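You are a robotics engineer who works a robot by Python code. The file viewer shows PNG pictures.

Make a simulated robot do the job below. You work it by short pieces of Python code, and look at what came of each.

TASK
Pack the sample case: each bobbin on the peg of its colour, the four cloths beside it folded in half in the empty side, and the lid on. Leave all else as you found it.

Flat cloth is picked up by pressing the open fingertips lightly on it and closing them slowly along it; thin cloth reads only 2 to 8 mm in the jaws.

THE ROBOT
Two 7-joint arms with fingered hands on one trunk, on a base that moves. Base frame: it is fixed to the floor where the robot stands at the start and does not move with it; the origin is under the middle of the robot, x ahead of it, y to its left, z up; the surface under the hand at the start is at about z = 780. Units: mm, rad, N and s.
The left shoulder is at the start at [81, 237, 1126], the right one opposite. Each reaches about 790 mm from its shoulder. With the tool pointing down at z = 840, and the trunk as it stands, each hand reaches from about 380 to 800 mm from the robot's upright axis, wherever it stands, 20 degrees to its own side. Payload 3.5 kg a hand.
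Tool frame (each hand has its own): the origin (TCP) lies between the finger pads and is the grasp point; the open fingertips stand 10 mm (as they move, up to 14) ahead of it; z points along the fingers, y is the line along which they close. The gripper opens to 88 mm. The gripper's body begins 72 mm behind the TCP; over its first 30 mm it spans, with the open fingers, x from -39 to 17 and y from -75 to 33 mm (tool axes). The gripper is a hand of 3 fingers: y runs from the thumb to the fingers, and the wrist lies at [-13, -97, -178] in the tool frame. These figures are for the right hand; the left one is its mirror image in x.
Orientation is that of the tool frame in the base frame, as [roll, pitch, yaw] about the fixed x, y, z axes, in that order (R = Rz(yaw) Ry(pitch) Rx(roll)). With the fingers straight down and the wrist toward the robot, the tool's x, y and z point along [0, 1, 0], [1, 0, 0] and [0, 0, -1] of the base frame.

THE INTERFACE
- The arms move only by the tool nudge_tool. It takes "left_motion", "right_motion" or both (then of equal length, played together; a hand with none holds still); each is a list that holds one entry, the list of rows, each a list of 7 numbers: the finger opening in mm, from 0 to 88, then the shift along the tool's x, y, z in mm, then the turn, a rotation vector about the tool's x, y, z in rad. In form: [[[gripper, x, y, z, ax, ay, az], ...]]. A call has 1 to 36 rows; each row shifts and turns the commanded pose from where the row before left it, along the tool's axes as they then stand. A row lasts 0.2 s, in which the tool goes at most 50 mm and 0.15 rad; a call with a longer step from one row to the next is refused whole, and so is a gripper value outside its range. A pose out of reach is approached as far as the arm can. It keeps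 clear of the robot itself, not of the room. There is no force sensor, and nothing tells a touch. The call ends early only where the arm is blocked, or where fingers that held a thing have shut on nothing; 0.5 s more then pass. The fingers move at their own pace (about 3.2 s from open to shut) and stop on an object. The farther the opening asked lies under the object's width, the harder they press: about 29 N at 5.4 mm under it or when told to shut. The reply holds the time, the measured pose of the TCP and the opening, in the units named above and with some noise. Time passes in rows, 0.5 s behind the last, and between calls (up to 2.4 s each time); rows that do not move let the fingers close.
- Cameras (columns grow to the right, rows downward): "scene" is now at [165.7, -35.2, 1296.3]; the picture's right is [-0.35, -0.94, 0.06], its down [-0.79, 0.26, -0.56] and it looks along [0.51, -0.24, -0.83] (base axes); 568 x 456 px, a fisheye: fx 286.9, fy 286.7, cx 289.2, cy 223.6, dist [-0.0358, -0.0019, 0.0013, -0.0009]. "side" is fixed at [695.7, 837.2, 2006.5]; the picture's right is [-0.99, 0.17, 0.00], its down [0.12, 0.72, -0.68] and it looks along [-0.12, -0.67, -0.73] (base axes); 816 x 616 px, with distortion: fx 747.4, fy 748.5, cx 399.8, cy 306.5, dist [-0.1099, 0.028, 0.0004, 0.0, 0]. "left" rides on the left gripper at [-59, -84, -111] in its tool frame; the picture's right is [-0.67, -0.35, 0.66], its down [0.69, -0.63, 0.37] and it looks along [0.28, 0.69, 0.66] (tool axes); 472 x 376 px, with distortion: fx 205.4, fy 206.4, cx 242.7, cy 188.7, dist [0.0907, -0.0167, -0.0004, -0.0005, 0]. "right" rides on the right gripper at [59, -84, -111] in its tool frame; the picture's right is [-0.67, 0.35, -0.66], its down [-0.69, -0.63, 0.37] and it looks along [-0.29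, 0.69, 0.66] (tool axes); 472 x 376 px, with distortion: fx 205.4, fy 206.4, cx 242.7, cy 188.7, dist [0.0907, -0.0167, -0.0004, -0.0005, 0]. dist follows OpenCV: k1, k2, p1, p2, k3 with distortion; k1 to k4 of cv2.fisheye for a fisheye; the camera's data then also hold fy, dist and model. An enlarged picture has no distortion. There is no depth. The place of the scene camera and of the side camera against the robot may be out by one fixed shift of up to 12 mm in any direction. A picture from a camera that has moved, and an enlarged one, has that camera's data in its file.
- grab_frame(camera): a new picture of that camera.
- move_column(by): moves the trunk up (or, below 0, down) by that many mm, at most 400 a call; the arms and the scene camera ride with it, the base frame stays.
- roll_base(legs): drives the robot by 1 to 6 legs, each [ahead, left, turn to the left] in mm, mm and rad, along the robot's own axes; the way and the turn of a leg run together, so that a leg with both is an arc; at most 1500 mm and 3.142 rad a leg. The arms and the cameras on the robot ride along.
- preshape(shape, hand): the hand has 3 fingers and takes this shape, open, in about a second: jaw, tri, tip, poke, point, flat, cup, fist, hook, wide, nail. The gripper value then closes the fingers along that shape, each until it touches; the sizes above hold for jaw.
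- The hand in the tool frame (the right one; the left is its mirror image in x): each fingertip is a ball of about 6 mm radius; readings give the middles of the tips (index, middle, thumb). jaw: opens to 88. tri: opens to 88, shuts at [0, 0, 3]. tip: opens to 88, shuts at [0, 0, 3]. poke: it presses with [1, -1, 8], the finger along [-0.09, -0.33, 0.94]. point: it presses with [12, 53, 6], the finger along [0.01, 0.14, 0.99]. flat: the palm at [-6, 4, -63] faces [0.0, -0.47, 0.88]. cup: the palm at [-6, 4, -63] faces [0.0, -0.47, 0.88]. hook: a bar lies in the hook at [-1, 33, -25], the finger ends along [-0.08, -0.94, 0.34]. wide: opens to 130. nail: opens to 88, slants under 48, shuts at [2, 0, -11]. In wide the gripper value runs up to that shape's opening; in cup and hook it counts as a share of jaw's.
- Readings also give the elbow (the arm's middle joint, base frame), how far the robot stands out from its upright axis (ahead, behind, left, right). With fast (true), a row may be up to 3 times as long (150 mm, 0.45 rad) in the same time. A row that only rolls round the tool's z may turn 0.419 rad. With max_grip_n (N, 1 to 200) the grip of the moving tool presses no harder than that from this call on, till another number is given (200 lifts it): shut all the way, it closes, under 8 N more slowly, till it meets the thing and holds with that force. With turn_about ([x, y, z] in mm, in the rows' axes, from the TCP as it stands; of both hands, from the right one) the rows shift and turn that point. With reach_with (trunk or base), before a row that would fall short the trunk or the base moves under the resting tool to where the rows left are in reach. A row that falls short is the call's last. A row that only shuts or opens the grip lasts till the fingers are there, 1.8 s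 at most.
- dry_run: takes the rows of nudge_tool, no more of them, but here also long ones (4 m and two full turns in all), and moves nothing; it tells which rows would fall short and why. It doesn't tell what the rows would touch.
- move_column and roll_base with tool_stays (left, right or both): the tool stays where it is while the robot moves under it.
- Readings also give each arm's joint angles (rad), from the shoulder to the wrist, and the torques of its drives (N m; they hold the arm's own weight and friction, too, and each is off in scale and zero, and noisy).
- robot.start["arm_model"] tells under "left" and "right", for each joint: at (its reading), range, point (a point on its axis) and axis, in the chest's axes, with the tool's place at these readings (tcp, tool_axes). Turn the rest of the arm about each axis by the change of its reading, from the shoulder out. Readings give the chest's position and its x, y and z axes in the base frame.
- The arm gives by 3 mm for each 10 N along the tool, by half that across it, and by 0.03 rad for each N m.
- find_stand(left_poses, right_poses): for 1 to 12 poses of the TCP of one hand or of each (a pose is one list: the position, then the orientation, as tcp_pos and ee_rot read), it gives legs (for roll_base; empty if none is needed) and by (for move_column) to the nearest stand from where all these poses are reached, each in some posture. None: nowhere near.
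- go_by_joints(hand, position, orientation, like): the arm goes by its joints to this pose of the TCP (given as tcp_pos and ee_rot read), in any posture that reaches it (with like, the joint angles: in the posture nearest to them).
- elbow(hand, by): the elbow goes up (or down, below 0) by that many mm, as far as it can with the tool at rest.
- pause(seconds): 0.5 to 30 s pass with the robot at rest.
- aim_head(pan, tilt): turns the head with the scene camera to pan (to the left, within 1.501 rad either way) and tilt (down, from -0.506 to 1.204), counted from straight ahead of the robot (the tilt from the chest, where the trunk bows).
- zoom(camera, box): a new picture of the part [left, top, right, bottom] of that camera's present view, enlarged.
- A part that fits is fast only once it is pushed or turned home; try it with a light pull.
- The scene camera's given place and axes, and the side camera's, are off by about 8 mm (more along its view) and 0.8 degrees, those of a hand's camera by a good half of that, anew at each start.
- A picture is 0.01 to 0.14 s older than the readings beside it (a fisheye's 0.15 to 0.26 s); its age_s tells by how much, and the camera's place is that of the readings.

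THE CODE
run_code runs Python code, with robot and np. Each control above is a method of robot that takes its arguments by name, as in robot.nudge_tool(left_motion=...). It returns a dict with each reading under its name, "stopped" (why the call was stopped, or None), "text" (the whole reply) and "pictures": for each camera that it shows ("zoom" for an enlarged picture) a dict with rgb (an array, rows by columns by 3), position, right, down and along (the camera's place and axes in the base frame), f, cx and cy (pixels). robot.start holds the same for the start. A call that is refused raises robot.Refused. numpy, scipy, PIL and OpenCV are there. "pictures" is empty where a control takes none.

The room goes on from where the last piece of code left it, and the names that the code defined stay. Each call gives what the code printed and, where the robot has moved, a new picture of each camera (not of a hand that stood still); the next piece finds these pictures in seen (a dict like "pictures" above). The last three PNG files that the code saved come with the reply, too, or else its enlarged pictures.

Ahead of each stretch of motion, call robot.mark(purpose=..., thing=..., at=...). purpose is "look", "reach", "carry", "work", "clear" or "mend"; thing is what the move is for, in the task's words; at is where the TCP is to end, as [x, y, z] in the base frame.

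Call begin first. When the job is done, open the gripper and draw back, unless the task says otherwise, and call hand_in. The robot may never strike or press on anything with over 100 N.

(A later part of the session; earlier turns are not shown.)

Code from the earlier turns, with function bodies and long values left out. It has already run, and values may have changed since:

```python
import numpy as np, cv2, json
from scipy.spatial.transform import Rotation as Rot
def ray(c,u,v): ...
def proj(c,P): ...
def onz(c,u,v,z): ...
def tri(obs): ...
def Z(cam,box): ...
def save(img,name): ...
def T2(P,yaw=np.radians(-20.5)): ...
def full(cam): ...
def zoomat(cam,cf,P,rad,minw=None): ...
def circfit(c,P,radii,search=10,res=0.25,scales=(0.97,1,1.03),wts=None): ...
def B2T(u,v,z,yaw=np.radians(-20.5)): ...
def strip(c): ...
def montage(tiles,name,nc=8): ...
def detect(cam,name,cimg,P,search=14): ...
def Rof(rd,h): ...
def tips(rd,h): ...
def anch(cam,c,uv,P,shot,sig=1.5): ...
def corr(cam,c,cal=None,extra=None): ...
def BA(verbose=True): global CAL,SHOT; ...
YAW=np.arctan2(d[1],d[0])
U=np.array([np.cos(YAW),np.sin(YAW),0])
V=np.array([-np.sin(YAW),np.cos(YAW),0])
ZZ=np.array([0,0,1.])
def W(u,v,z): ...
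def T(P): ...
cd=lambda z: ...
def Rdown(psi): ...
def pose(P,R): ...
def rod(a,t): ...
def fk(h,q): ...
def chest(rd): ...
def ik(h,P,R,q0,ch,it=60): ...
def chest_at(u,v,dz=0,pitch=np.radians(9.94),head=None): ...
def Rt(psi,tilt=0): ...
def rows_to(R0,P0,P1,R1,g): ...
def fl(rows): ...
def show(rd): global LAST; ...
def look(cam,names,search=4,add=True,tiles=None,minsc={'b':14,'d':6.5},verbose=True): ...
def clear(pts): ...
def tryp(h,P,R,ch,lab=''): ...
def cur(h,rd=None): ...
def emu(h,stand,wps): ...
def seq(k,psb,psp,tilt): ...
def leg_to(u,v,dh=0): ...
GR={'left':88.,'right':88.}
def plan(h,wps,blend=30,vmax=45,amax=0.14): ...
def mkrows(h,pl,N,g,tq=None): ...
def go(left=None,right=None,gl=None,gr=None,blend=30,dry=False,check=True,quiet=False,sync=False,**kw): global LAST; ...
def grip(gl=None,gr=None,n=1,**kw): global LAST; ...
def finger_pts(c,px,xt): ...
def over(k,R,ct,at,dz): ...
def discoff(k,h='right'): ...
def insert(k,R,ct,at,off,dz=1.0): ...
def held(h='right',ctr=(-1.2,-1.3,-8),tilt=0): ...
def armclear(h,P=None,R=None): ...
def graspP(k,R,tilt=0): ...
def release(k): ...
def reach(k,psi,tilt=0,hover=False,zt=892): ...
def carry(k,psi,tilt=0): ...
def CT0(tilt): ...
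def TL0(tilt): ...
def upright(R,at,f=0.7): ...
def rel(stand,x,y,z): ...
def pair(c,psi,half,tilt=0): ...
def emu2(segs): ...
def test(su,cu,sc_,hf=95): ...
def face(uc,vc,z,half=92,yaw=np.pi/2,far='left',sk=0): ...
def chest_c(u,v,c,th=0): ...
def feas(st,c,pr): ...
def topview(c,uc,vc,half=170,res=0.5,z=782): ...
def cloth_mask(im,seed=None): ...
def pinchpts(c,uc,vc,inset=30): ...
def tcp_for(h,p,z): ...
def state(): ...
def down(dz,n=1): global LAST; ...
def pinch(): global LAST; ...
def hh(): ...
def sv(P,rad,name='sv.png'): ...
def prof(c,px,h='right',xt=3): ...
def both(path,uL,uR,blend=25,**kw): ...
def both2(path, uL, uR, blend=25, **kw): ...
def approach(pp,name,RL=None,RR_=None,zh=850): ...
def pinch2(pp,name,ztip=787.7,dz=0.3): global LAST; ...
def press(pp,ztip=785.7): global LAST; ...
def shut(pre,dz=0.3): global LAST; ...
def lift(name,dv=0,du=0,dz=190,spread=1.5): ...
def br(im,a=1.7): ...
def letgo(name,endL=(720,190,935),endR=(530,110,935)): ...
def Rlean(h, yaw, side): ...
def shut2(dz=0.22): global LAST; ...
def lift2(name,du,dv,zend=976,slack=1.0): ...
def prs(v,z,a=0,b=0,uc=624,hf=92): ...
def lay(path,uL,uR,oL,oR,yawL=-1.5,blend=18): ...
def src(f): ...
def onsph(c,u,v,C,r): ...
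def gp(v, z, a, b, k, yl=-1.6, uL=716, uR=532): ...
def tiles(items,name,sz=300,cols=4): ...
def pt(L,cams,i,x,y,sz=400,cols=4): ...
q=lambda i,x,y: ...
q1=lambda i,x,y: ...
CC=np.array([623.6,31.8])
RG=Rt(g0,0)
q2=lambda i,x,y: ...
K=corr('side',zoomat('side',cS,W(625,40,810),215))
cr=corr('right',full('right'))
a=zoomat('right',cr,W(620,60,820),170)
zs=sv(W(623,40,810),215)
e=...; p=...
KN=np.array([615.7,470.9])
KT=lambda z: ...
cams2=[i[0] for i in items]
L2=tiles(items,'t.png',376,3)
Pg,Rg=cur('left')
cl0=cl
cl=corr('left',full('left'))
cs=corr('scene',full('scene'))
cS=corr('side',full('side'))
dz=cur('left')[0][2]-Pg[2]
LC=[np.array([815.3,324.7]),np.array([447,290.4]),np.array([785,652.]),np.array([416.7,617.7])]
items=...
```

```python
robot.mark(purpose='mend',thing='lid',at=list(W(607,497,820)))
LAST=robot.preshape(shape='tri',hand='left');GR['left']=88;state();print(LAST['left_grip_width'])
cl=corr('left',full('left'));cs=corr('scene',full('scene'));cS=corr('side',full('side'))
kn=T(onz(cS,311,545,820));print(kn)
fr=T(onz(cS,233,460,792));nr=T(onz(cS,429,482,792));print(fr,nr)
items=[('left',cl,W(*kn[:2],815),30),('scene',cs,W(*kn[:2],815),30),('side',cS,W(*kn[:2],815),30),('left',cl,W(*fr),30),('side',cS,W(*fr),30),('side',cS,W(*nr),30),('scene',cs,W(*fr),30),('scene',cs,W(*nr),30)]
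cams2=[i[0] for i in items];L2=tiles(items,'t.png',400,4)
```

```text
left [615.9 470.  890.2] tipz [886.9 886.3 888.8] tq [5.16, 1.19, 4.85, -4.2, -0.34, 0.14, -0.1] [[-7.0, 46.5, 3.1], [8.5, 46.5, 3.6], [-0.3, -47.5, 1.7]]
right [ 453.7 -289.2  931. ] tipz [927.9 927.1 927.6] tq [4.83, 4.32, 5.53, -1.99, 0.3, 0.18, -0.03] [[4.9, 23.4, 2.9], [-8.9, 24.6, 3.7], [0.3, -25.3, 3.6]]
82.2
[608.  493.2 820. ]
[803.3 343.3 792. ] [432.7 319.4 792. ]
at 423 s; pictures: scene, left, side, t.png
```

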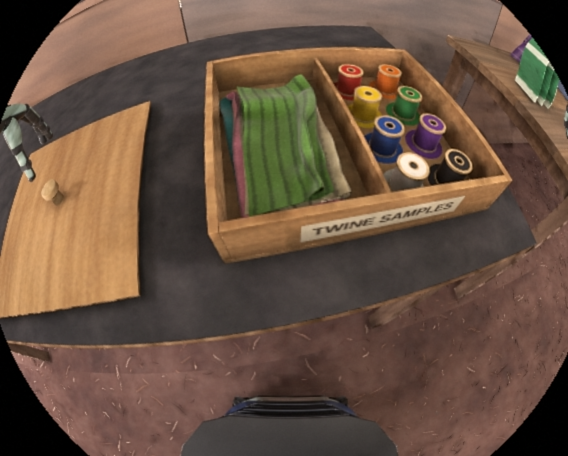

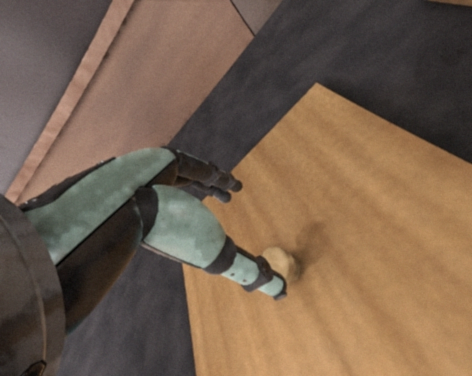

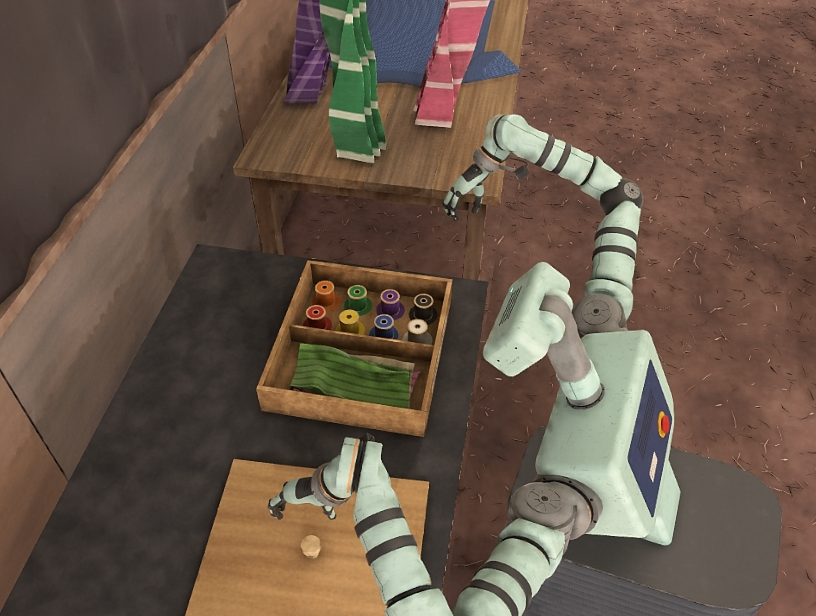

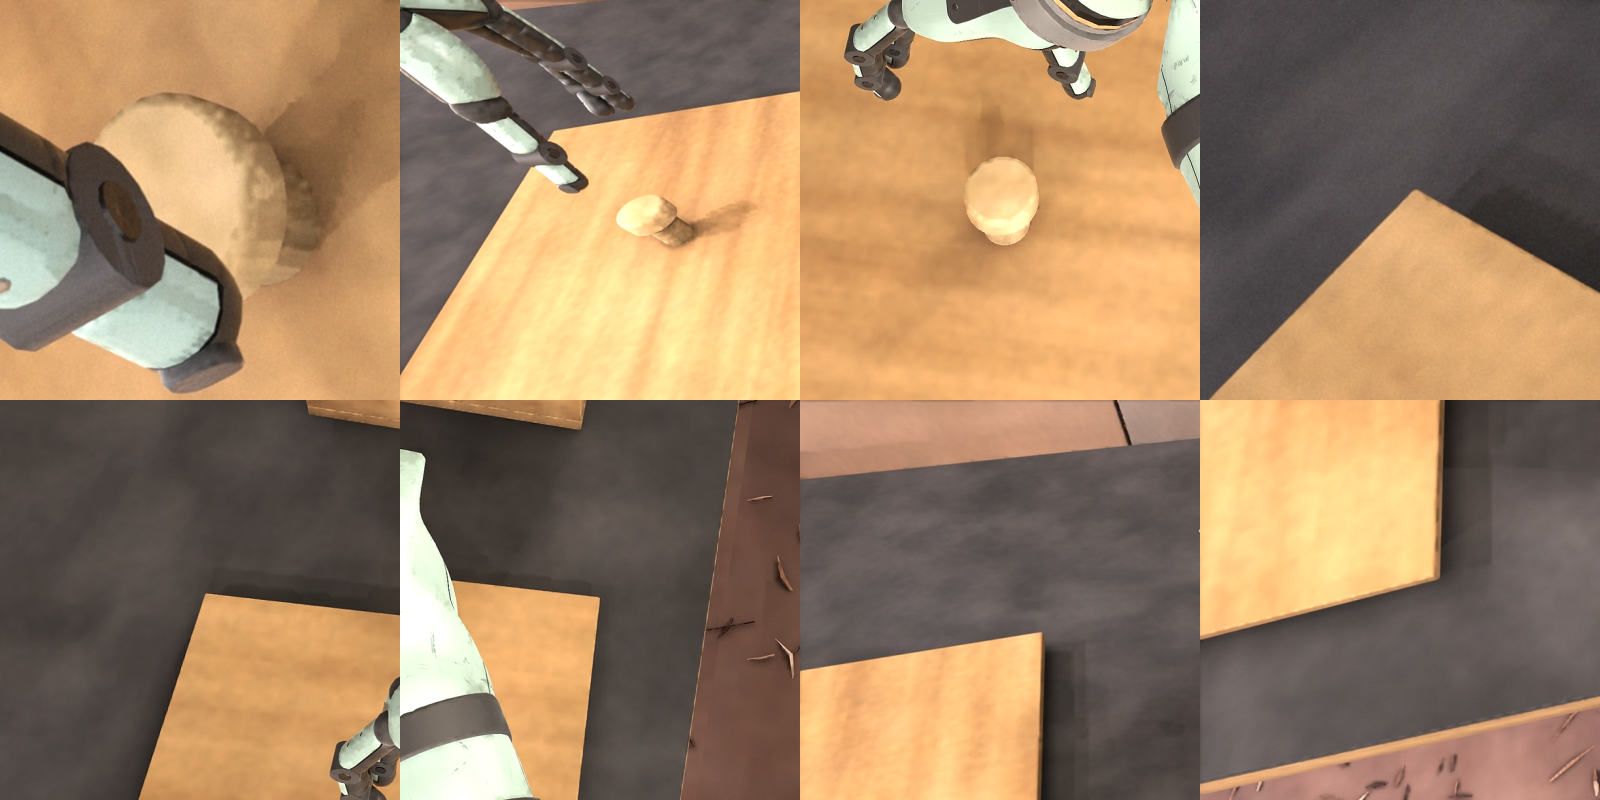

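```python
q2=lambda i,x,y:pt(L2,cams2,i,x,y,400,4)
pf,e=tri([q2(3,1416,189),q2(4,205.5,593.5),q2(6,1041,632)]);print(T(pf).round(1),e)
pn,e=tri([q2(5,599.5,597),q2(7,1435,574)]);print(T(pn).round(1),e)
fr=T(pf)[:2];nr=T(pn)[:2];d=(fr-nr);print(np.linalg.norm(d));d/=np.linalg.norm(d);a0=np.arctan2(d[1],d[0]);print(np.degrees(a0))
print('centre',(fr+nr)/2+164.5*np.array([-d[1],d[0]]))
p,e=tri([q2(1,647,216),q2(2,1002,195.5)]);print('head centre',T(p).round(1),e)
# knob profile: project trial circles into the left and scene tiles
def circ(c,C,r,z): return proj(c,[W(C[0]+r*np.cos(t),C[1]+r*np.sin(t),z) for t in np.linspace(0,6.3,60)])
KN=T(p)[:2];ims=[]
for i in(0,1,2):
    c=corr(cams2[i],L2[i]);s=2 if i==0 else 4;im=cv2.resize(br(c['rgb'],1.2),None,fx=s,fy=s,interpolation=cv2.INTER_CUBIC)
    for r,z_,col in((15,825.5,(255,0,0)),(17,820,(0,0,255)),(15,813,(0,160,0)),(10,792,(255,0,255))):
        cv2.polylines(im,[((circ(c,KN,r,z_)+0.5)*s-0.5).round().astype(np.int32)],False,col,1)
    ce=((proj(c,W(*KN,812))[0]+.5)*s).astype(int);ims.append(im[max(0,ce[1]-280):ce[1]+280,max(0,ce[0]-280):ce[0]+280])
save(np.hstack([cv2.resize(i,(560,560)) for i in ims]),'t.png')
```

```text
[802.1 341.  792.6] [0.8, 0.5, 0.5]
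[432.9 319.  792.8] [0.5, 0.5]
369.77099196186487
3.407020194441717
centre [607.7 494.2]
head centre [607.2 494.9 820.9] [0.4, 0.4]
at 423 s; pictures: t.png
```

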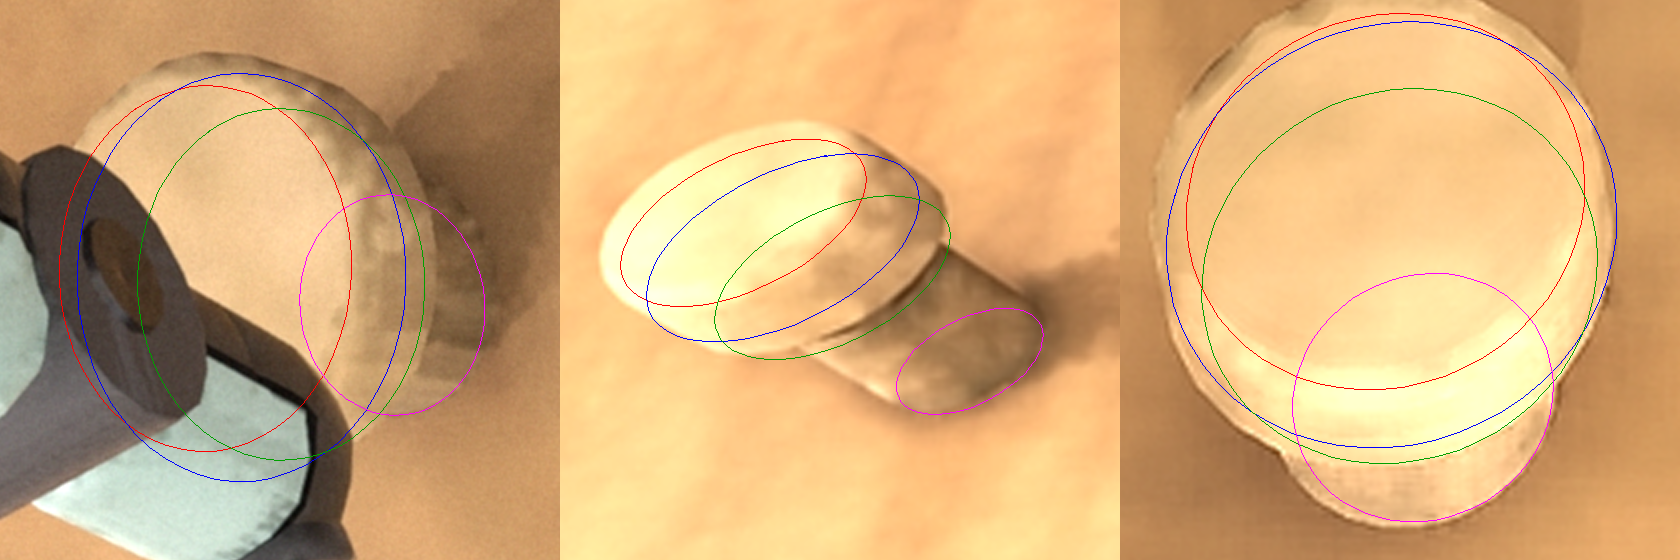

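```python
import types,linecache
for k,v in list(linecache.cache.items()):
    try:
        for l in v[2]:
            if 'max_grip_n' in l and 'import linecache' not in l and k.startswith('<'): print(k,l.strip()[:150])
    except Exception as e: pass
# thumb joint from the left picture now
P,R=cur('left');c=corr('left',L2[0])
o,d=ray(*q2(0,118,212));ot=R.T@(o-P);dt=R.T@d;t=(-7.5-ot[0])/dt[0];print('IP joint',ot+t*dt,LAST['left_fingertips'])
o,d=ray(cl0,257,254);ot=Rg.T@(o-Pg);dt=Rg.T@d;t=(-8.5-ot[0])/dt[0];print('IP joint at knob grip',ot+t*dt)
```

```text
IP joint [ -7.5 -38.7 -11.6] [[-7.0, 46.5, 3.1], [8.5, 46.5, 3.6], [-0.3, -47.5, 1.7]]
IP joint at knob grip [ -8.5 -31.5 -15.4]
at 423 s; pictures: none, as the robot has not moved
```

```python
KN=np.array([607.7,494.3]);KT=lambda z:W(*KN,z)-0.4*RG[:,0]
robot.mark(purpose='mend',thing='lid',at=list(KT(805)))
go(left=[(KT(858),RG,12),(KT(805),RG,11)],gl=50,blend=15)
state()
cl=corr('left',full('left'));z0=corr('left',zoomat('left',cl,W(*KN,812),35))
P,R=cur('left');print('knob in tool',R.T@(W(*KN,802)-P))
im=cv2.resize(br(z0['rgb'],1.2),None,fx=1.5,fy=1.5)
for r,z_,col in((15.5,827.5,(255,0,0)),(17.3,821.5,(0,0,255)),(10.5,792.5,(255,0,255))):
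    cv2.polylines(im,[((circ(z0,KN,r,z_)+0.5)*1.5-0.5).round().astype(np.int32)],False,col,1)
save(im,'t.png')
```

```text
t 425.8 stopped: None
  left T [608.  493.6 804.6] g 50.0 elbow [308. 707. 996.] q [1.87, 2.06, -1.23, 2.31, 1.72, -1.4, 1.55]
  right T [ 453.5 -289.1  931.1] g 35.3 elbow [ 114. -313. 1001.] q [1.8, 2.01, -0.92, 1.6, 2.79, -1.69, -0.09]
  base [ 13.5 238.5] -0.202 trunk [-19.0, 435.0]
   ["left joints allow a turn about the tool's z of: [1.571, -0.873]"]
  err left [ 0.2 -0.3 -0.4] [-4. -1.  5.] rows 10
left [608.  493.6 804.6] tipz [801.7 801.6 801.1] tq [4.84, 1.42, 4.99, -3.35, -0.32, 0.17, -0.16] [[-6.6, 30.8, 3.0], [9.0, 30.5, 3.0], [-0.8, -32.0, 3.5]]
right [ 453.5 -289.1  931.1] tipz [928.  927.2 927.7] tq [4.86, 4.09, 5.37, -1.97, 0.27, 0.19, -0.02] [[4.9, 23.4, 2.9], [-8.9, 24.6, 3.7], [0.3, -25.3, 3.6]]
knob in tool [ 0.7 -0.2  2.6]
at 426 s; pictures: scene, left, side, t.png
```

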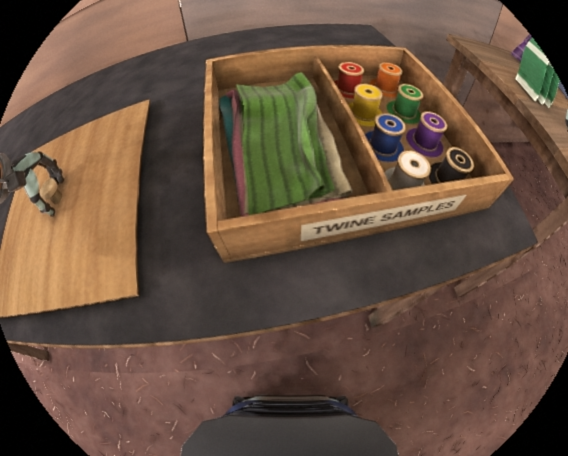

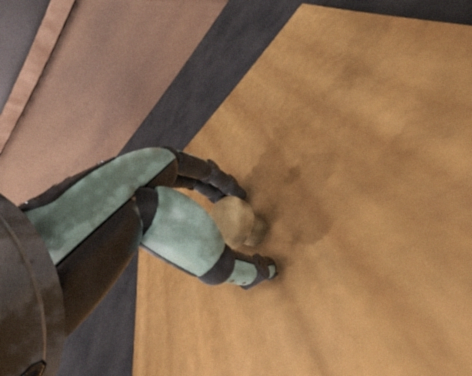

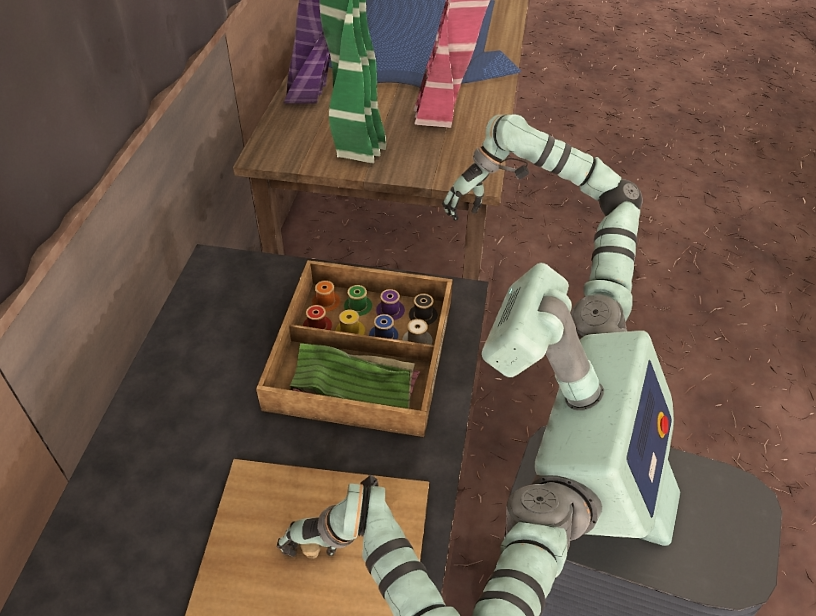

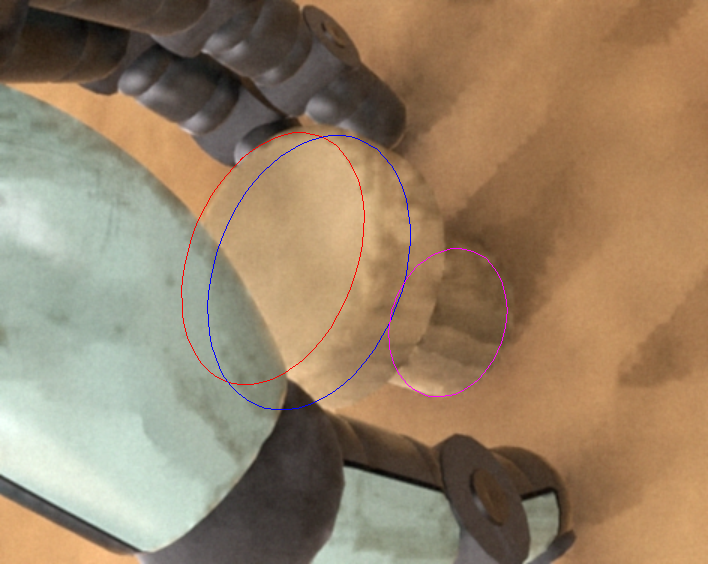

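```python
grip(gl=0,max_grip_n=15)
state()
cl=corr('left',full('left'));cs=corr('scene',full('scene'));cS=corr('side',full('side'))
items=[('left',cl,W(*KN,812),35),('scene',cs,W(*KN,812),30),('side',cS,W(*KN,812),30)]
L4=tiles(items,'t.png',376,3)
```

```text
grip t 428.0 None [('left', 15.7, [608.1, 493.6, 804.2])]
left [608.1 493.6 804.2] tipz [801.7 801.5 803.4] tq [4.63, 1.96, 5.37, -4.09, -0.54, 0.16, 0.04] [[-6.8, 11.8, 2.6], [7.0, 12.2, 2.7], [-0.8, -15.9, 0.7]]
right [ 453.6 -289.1  931.2] tipz [928.1 927.3 927.8] tq [4.53, 4.34, 5.49, -1.99, 0.28, 0.19, -0.04] [[4.9, 23.4, 2.9], [-8.9, 24.6, 3.7], [0.3, -25.3, 3.6]]
at 428 s; pictures: scene, left, side, t.png
```

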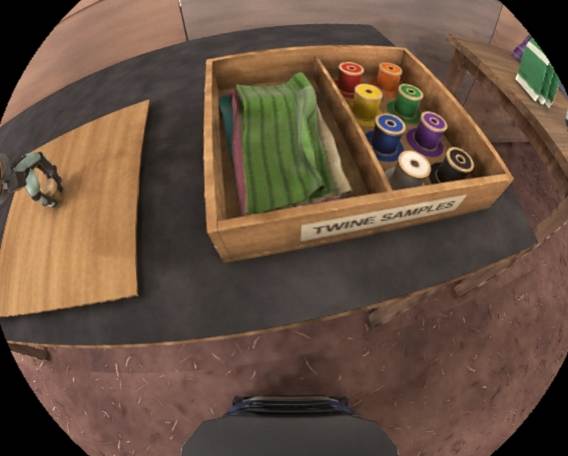

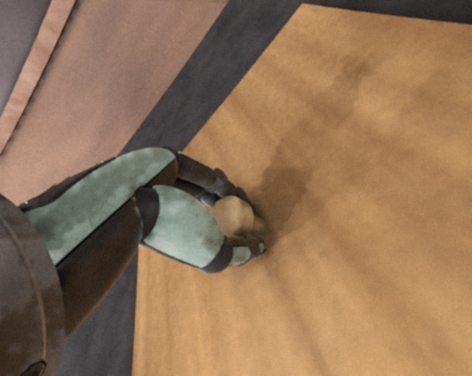

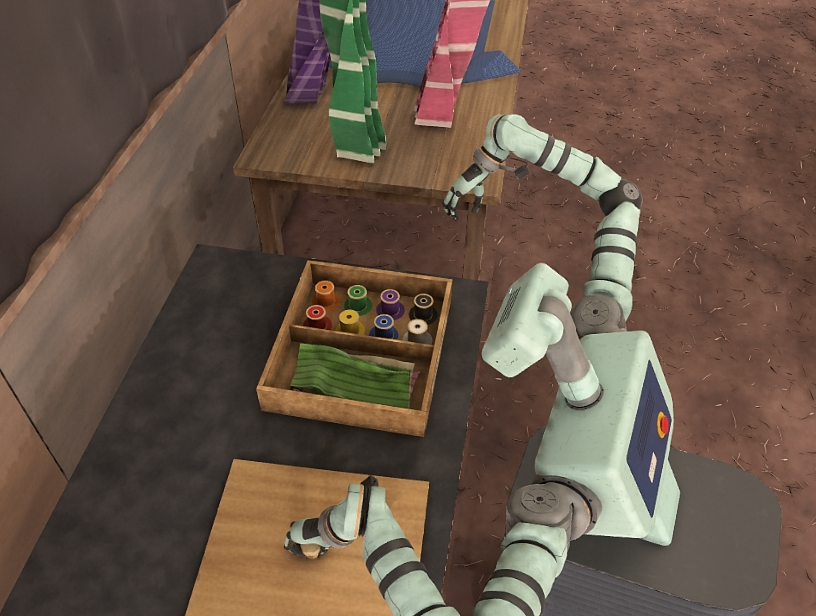

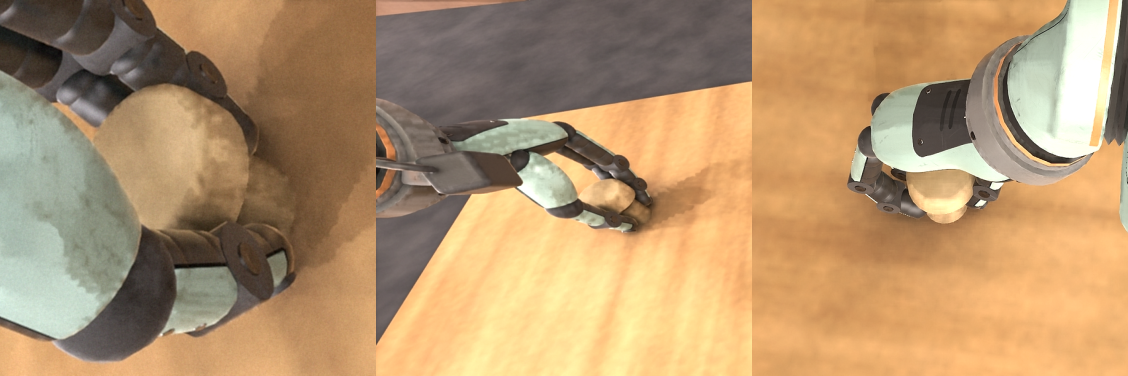

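```python
Pg,Rg=cur('left');cl0=cl
robot.mark(purpose='carry',thing='lid',at=list(W(*CC,871)))
go(left=[(Pg+[0,0,24],RG,5)])
state()
def lidc(C,a,z):
    d=np.array([np.cos(a),np.sin(a)]);n=np.array([-d[1],d[0]])
    return [W(*(C+su*184.7*d+sv_*164.6*n),z) for su,sv_ in((1,-1),(-1,-1),(1,1),(-1,1))]
cl=corr('left',full('left'));cs=corr('scene',full('scene'));cS=corr('side',full('side'))
dz=cur('left')[0][2]-Pg[2];Q=lidc(KN,a0,792.5+dz)
items=[('side',cS,Q[0],30),('side',cS,Q[1],30),('scene',cs,Q[0],30),('scene',cs,Q[1],30),('left',cl,Q[0],30),('left',cl,W(*KN,812+dz),35),('scene',cs,W(*KN,812+dz),30),('side',cS,W(*KN,812+dz),30)]
cams3=[i[0] for i in items];L3=tiles(items,'t.png',400,4);print(dz)
```

```text
t 429.6 stopped: None
  left T [608.4 494.3 828.9] g 15.0 elbow [308. 706. 997.] q [1.91, 2.06, -1.17, 2.28, 1.83, -1.48, 1.52]
  right T [ 453.9 -288.7  931.3] g 35.3 elbow [ 114. -313. 1001.] q [1.8, 2.01, -0.92, 1.6, 2.79, -1.69, -0.09]
  base [ 13.6 238.5] -0.202 trunk [-19.0, 435.0]
   ["left joints allow a turn about the tool's z of: [1.571, -0.873]"]
  err left [0.4 0.7 0.7] [ 1.  5. -4.] rows 6
left [608.4 494.3 828.9] tipz [826.2 825.9 828.3] tq [6.33, 1.62, 7.17, -5.54, -0.64, 0.28, -0.1] [[-6.8, 11.8, 2.6], [7.0, 12.4, 2.9], [-0.8, -15.9, 0.7]]
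right [ 453.9 -288.7  931.3] tipz [928.2 927.4 927.9] tq [4.76, 4.24, 5.36, -1.97, 0.29, 0.21, -0.05] [[4.9, 23.4, 2.9], [-8.9, 24.6, 3.7], [0.3, -25.3, 3.6]]
Traceback (most recent call last):
  File "code134", line 11, in <module>
    cams3=[i[0] for i in items];L3=tiles(items,'t.png',400,4);print(dz)
                                   ~~~~~^^^^^^^^^^^^^^^^^^^^^
  File "code120", line 5, in tiles
    z=zoomat(cam,c,P,rad);out.append(z);im=br(z['rgb'],1.2).copy()
                                              ~^^^^^^^
TypeError: 'NoneType' object is not subscriptable
at 430 s; pictures: scene, left, side, 1015_zoom.png, 1016_zoom.png, 1017_zoom.png
```

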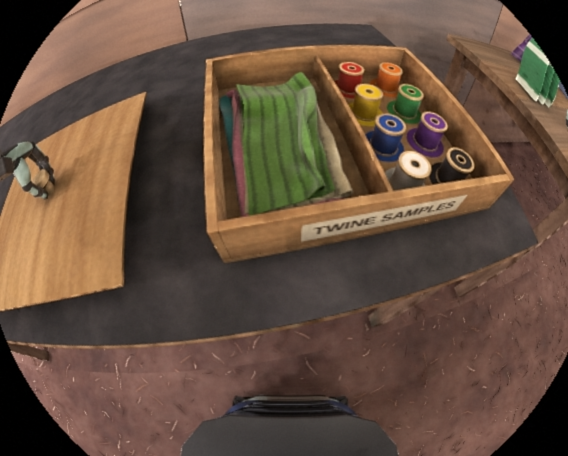

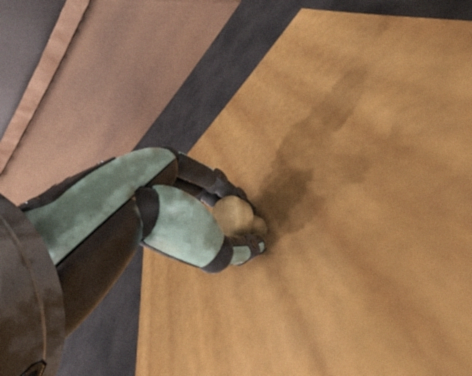

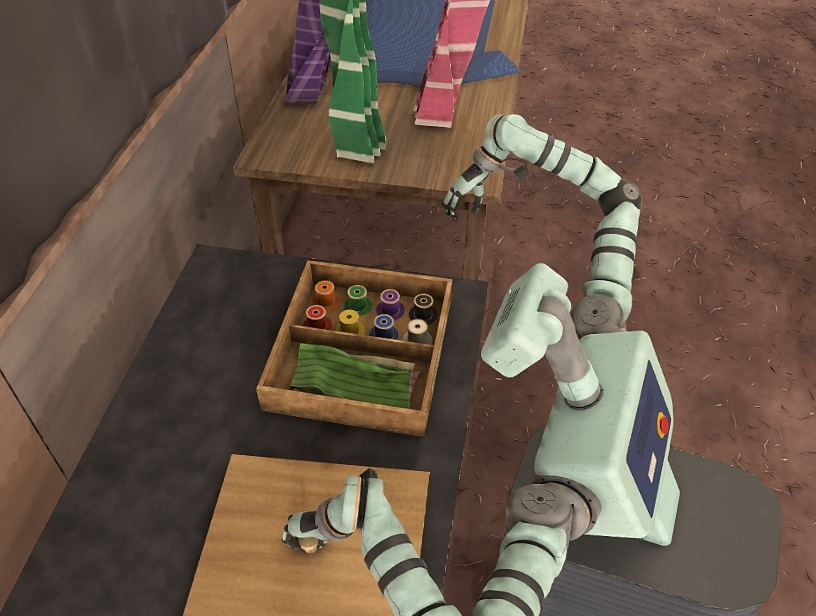

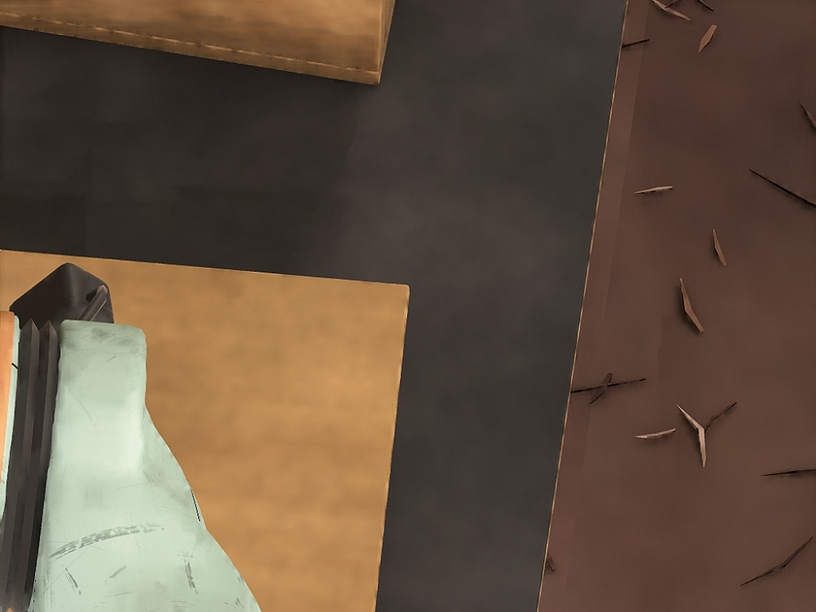

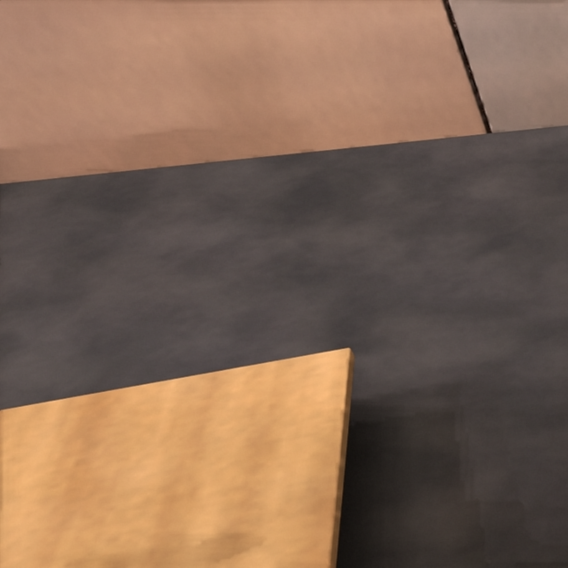

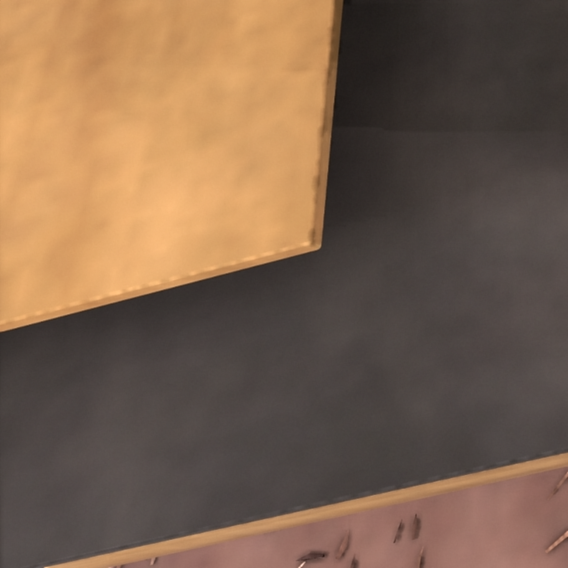

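```python
cl=corr('left',full('left'));cs=corr('scene',full('scene'));cS=corr('side',full('side'))
state()
items=[('side',cS,Q[0],30),('side',cS,Q[1],30),('scene',cs,Q[0],30),('scene',cs,Q[1],30)]
cams3=[i[0] for i in items];L3=tiles(items,'t.png',400,4)
zl=corr('left',Z('left',[262,0,342,64]));save(br(zl['rgb'],1.3),'hh.png')
```

```text
left [608.4 494.3 828.9] tipz [826.2 825.9 828.3] tq [6.33, 1.62, 7.17, -5.54, -0.64, 0.28, -0.1] [[-6.8, 11.8, 2.6], [7.0, 12.4, 2.9], [-0.8, -15.9, 0.7]]
right [ 453.9 -288.7  931.3] tipz [928.2 927.4 927.9] tq [4.76, 4.24, 5.36, -1.97, 0.29, 0.21, -0.05] [[4.9, 23.4, 2.9], [-8.9, 24.6, 3.7], [0.3, -25.3, 3.6]]
at 430 s; pictures: t.png, hh.png
```

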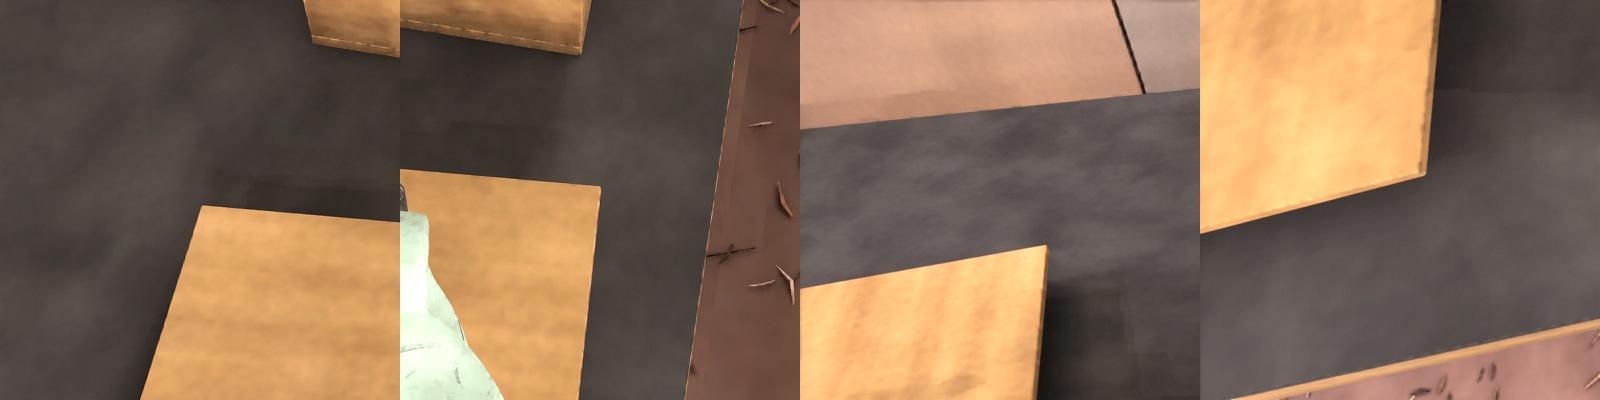

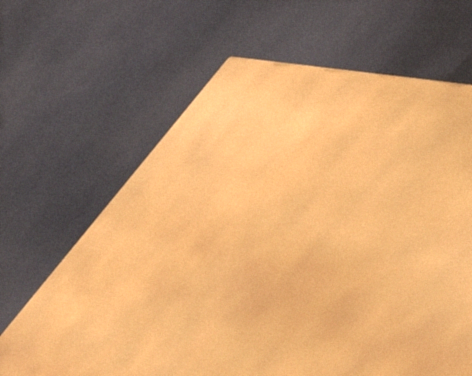

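```python
q3=lambda i,x,y:pt(L3,cams3,i,x,y,400,4)
pf,e1=tri([q3(0,201.5,205.5),q3(2,1045,245),(zl,230,56.5)]);pn,e2=tri([q3(1,601,186),q3(3,1421,171)])
print(T(pf).round(1),e1,T(pn).round(1),e2)
P,R=cur('left');cen=P+Rg.T.T@np.zeros(3)+R@(Rg.T@(W(*KN,792.6)-Pg));print('centre',T(cen).round(1))
ex=pf-pn;ex/=np.linalg.norm(ex);ey=cen-(pf+pn)/2;print(np.linalg.norm(ey),ey@ex);ey-=ex*(ey@ex);ey/=np.linalg.norm(ey);ez=np.cross(ex,ey)
RLid=np.stack([ex,ey,ez],1);print('normal',T(ez)*1000,'yaw',np.degrees(np.arctan2(T(ex)[1],T(ex)[0])))
LidInTool=(R.T@(cen-P),R.T@RLid)
def hand_for(u,v,ztop,yaw=-np.pi/2):
    Rl=rod(ZZ,YAW+yaw);Rh=Rl@LidInTool[1].T;return W(u,v,ztop)-Rh@LidInTool[0],Rh
Ph,Rh=hand_for(*CC,858.6);print(T(Ph).round(1),Rot.from_matrix(Rt(-1.53,0).T@Rh).as_rotvec()*1000)
```

```text
[802.3 342.1 811.2] [0.6, 0.7, 1.0] [433.1 318.7 827. ] [0.2, 0.2]
centre [608.  495.  817.3]
164.91732856488179 0.7312484071813291
normal [ 41.8  13.2 999. ] yaw 3.6279612522890172
[622.8  31.9 870.2] [-37.4   8.9   8.1]
at 430 s; pictures: none, as the robot has not moved
```

```python
y0=np.radians(3.63);y1=-np.pi/2
wp=[(*hand_for(608,493,868,y0-0.02),14),(*hand_for(612,440,905,y0-0.2),20),(*hand_for(630,250,905,-0.78),24),(*hand_for(626,70,905,y1+0.10),22),(*hand_for(*CC,897,y1),12),(*hand_for(*CC,880,y1),7)]
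go(left=wp,blend=30)
state()
def lidlook(zt,rad=22):
    global L5,cams5,q5,cl,cs,cS,cr
    cl=corr('left',full('left'));cs=corr('scene',full('scene'));cS=corr('side',full('side'));cr=corr('right',full('right'))
    C4=[W(788.4,-152.5,zt),W(458.8,-152.5,zt),W(788.4,216,zt),W(458.8,216,zt)]
    items=[('side',cS,p,rad) for p in C4]+[('scene',cs,p,rad) for p in C4]+[('right',cr,C4[0],rad),('right',cr,C4[1],rad)]
    cams5=[i[0] for i in items];L5=tiles(items,'t.png',400,4);q5=lambda i,x,y:pt(L5,cams5,i,x,y,400,4)
lidlook(868)
```

```text
t 436.4 stopped: None
  left T [622.9  31.3 889.6] g 15.0 elbow [532. 385. 957.] q [2.13, 0.62, -0.95, 1.25, 2.15, -1.56, 0.26]
  right T [ 453.8 -289.9  930.5] g 35.3 elbow [ 113. -312. 1003.] q [1.79, 2.01, -0.92, 1.6, 2.79, -1.69, -0.09]
  base [ 13.6 238.5] -0.202 trunk [-19.0, 435.0]
   ["left joints allow a turn about the tool's z of: [0.698, -2.269]"]
  err left [ 0.2 -0.6 -2. ] [ 5. -2.  4.] rows 30
left [622.9  31.3 889.6] tipz [887.3 886.8 888.4] tq [18.3, 3.37, 7.92, -1.63, 0.23, 0.97, 0.01] [[-6.8, 11.8, 2.6], [6.3, 12.1, 3.2], [-0.8, -15.9, 0.7]]
right [ 453.8 -289.9  930.5] tipz [927.5 926.6 927.1] tq [4.83, 4.17, 5.46, -2.1, 0.3, 0.19, -0.03] [[4.9, 23.4, 2.9], [-8.9, 24.6, 3.7], [0.3, -25.3, 3.6]]
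at 436 s; pictures: scene, left, side, t.png
```

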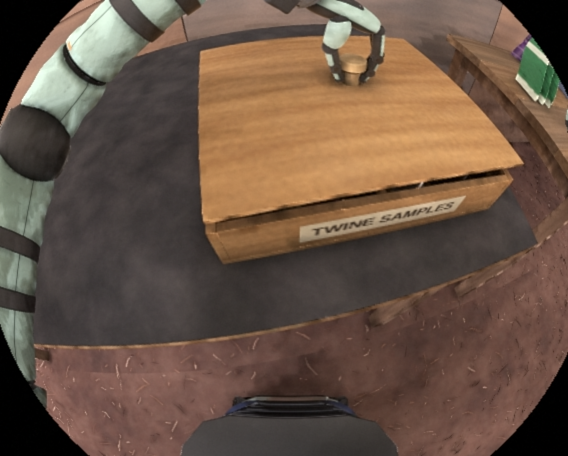

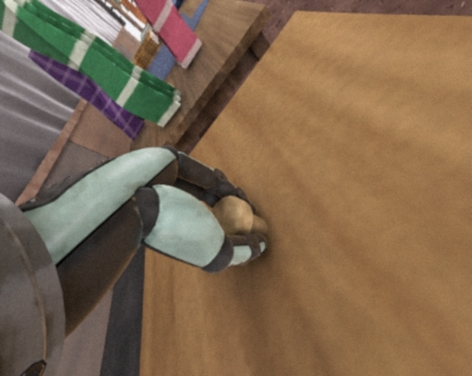

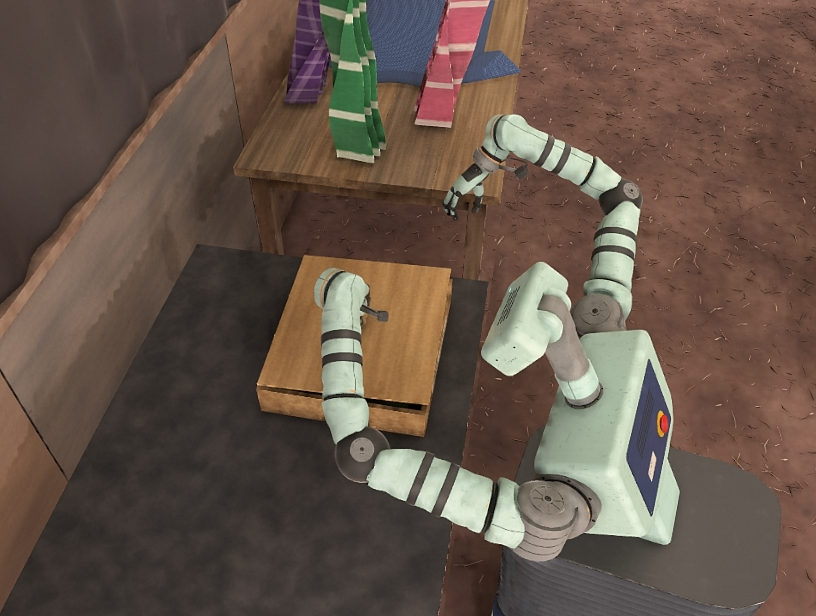

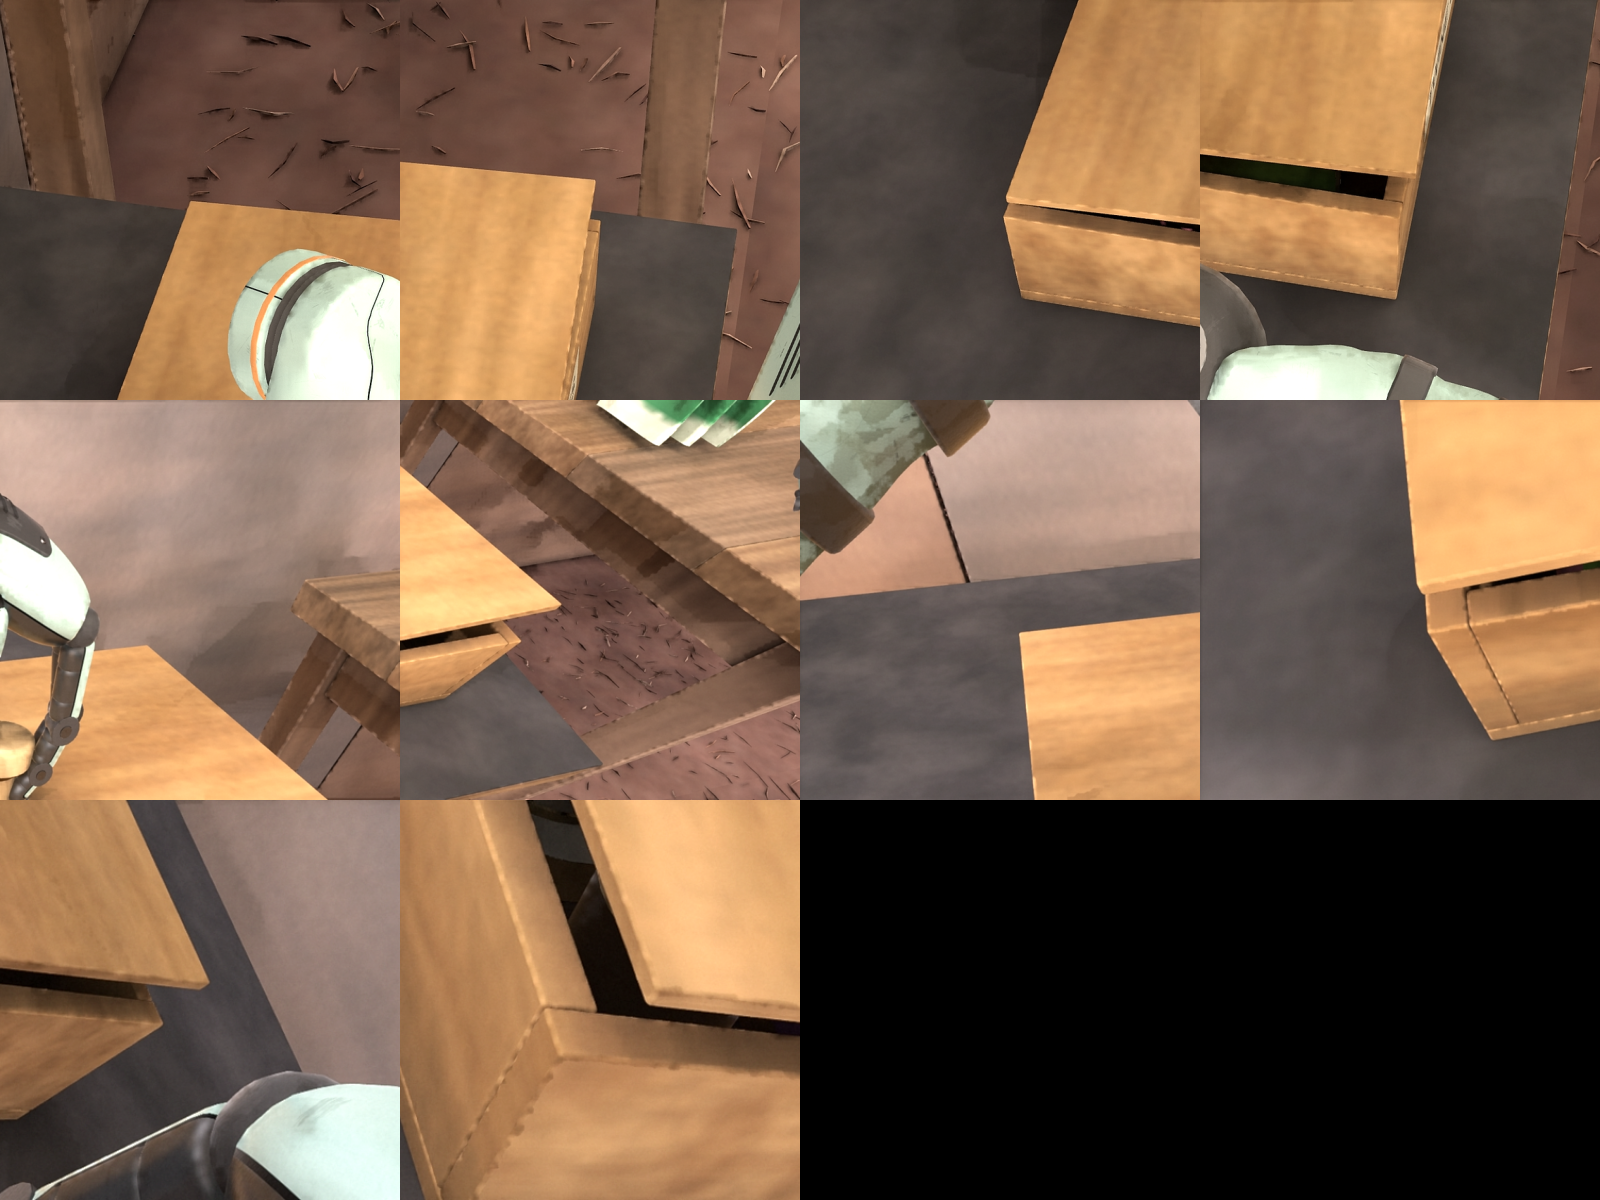

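```python
lid={'far-right':[q5(0,190.5,201),q5(4,148,645.5),q5(8,209.5,981)],'near-right':[q5(1,595.5,180),q5(5,561,604),q5(9,651,990)],'far-left':[q5(2,1006.5,196),q5(6,1019.5,632.5)],'near-left':[q5(3,1418.5,168),q5(7,1417.5,583)]}
case={'near-right':[q5(1,600,220.5),q5(5,521.5,641),q5(9,555,1056)],'far-left':[q5(2,1003.5,217.5)],'near-left':[q5(3,1399.5,215.5),q5(7,1429,632)],'far-right':[q5(8,162.5,1023)]}
PL_={}
for k,o in lid.items():
    p,e=tri(o);PL_[k]=T(p);print('lid',k,T(p).round(1),e)
for k,o in case.items():
    if len(o)>1: p,e=tri(o);print('case',k,T(p).round(1),e)
    print('   ',k,[T(onz(*x,852))[:2].round(1).tolist() for x in o])
def lidfit(PL_):
    A=np.array([PL_[k] for k in('far-right','near-right','far-left','near-left')]);M=np.array([[164.7,-184.5,0],[-164.7,-184.5,0],[164.7,184.5,0],[-164.7,184.5,0]])
    r,_=Rot.align_vectors(A-A.mean(0),M);print('centre',A.mean(0).round(1),'rot mrad',(r.as_rotvec()*1000).round(1),'res',(A-A.mean(0)-r.apply(M)).round(1).tolist());return A.mean(0),r
cT,rT=lidfit(PL_)
```

```text
lid far-right [ 792.5 -147.9  871.8] [0.7, 0.8, 0.6]
lid near-right [ 463.1 -157.8  879.1] [0.3, 0.9, 1.1]
lid far-left [782.3 220.7 876.3] [0.5, 0.5]
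lid near-left [451.1 210.  887. ] [0.3, 0.3]
case near-right [ 458.1 -152.8  852. ] [0.5, 0.2, 0.7]
    near-right [[458.5, -152.9], [458.3, -153.1], [457.3, -152.9]]
    far-left [[788.9, 216.6]]
case near-left [458.4 216.1 853.6] [0.4, 0.4]
    near-left [[458.9, 214.7], [458.9, 216.6]]
    far-right [[786.9, -152.6]]
centre [622.3  31.3 878.5] rot mrad [16.4 27.5 30.6] res [[0.1, 0.2, 0.9], [-0.2, 0.4, -0.8], [1.1, -0.1, -0.9], [-1.0, -0.5, 0.9]]
at 436 s; pictures: none, as the robot has not moved
```

```python
BT=np.stack([U,V,ZZ],1)
def square(cT,rT,ztop,C=(623.5,31.8)):
    P,R=cur('left');dR=BT@rT.inv().as_matrix()@BT.T
    return W(C[0],C[1],ztop)+dR@(P-W(*cT)),dR@R
Pa,Ra=square(cT,rT,873);Pb,Rb=square(cT,rT,868.5)
go(left=[(Pa,Ra,1.8),(Pb,Rb,3)],blend=2)
state();lidlook(860)
```

```text
t 437.9 stopped: None
  left T [624.4  31.7 879.5] g 15.0 elbow [535. 390. 947.] q [2.09, 0.62, -0.93, 1.28, 2.12, -1.53, 0.21]
  right T [ 454.  -290.   930.4] g 35.3 elbow [ 113. -312. 1003.] q [1.79, 2.01, -0.92, 1.6, 2.79, -1.69, -0.09]
  base [ 13.6 238.5] -0.202 trunk [-19.0, 435.0]
   ["left joints allow a turn about the tool's z of: [0.873, -2.269]"]
  err left [ 0.5 -0.3 -0.1] [ 0.  1. -3.] rows 6
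left [624.4  31.7 879.5] tipz [877.2 877.1 876.9] tq [18.41, 3.5, 7.73, -0.7, 0.21, 0.82, -0.03] [[-6.8, 11.8, 2.6], [6.3, 12.1, 3.2], [0.6, -14.4, 1.9]]
right [ 454.  -290.   930.4] tipz [927.4 926.5 927. ] tq [4.79, 4.28, 5.56, -2.02, 0.29, 0.14, -0.01] [[4.9, 23.4, 2.9], [-8.9, 24.6, 3.7], [0.3, -25.3, 3.6]]
at 438 s; pictures: scene, left, side, t.png
```

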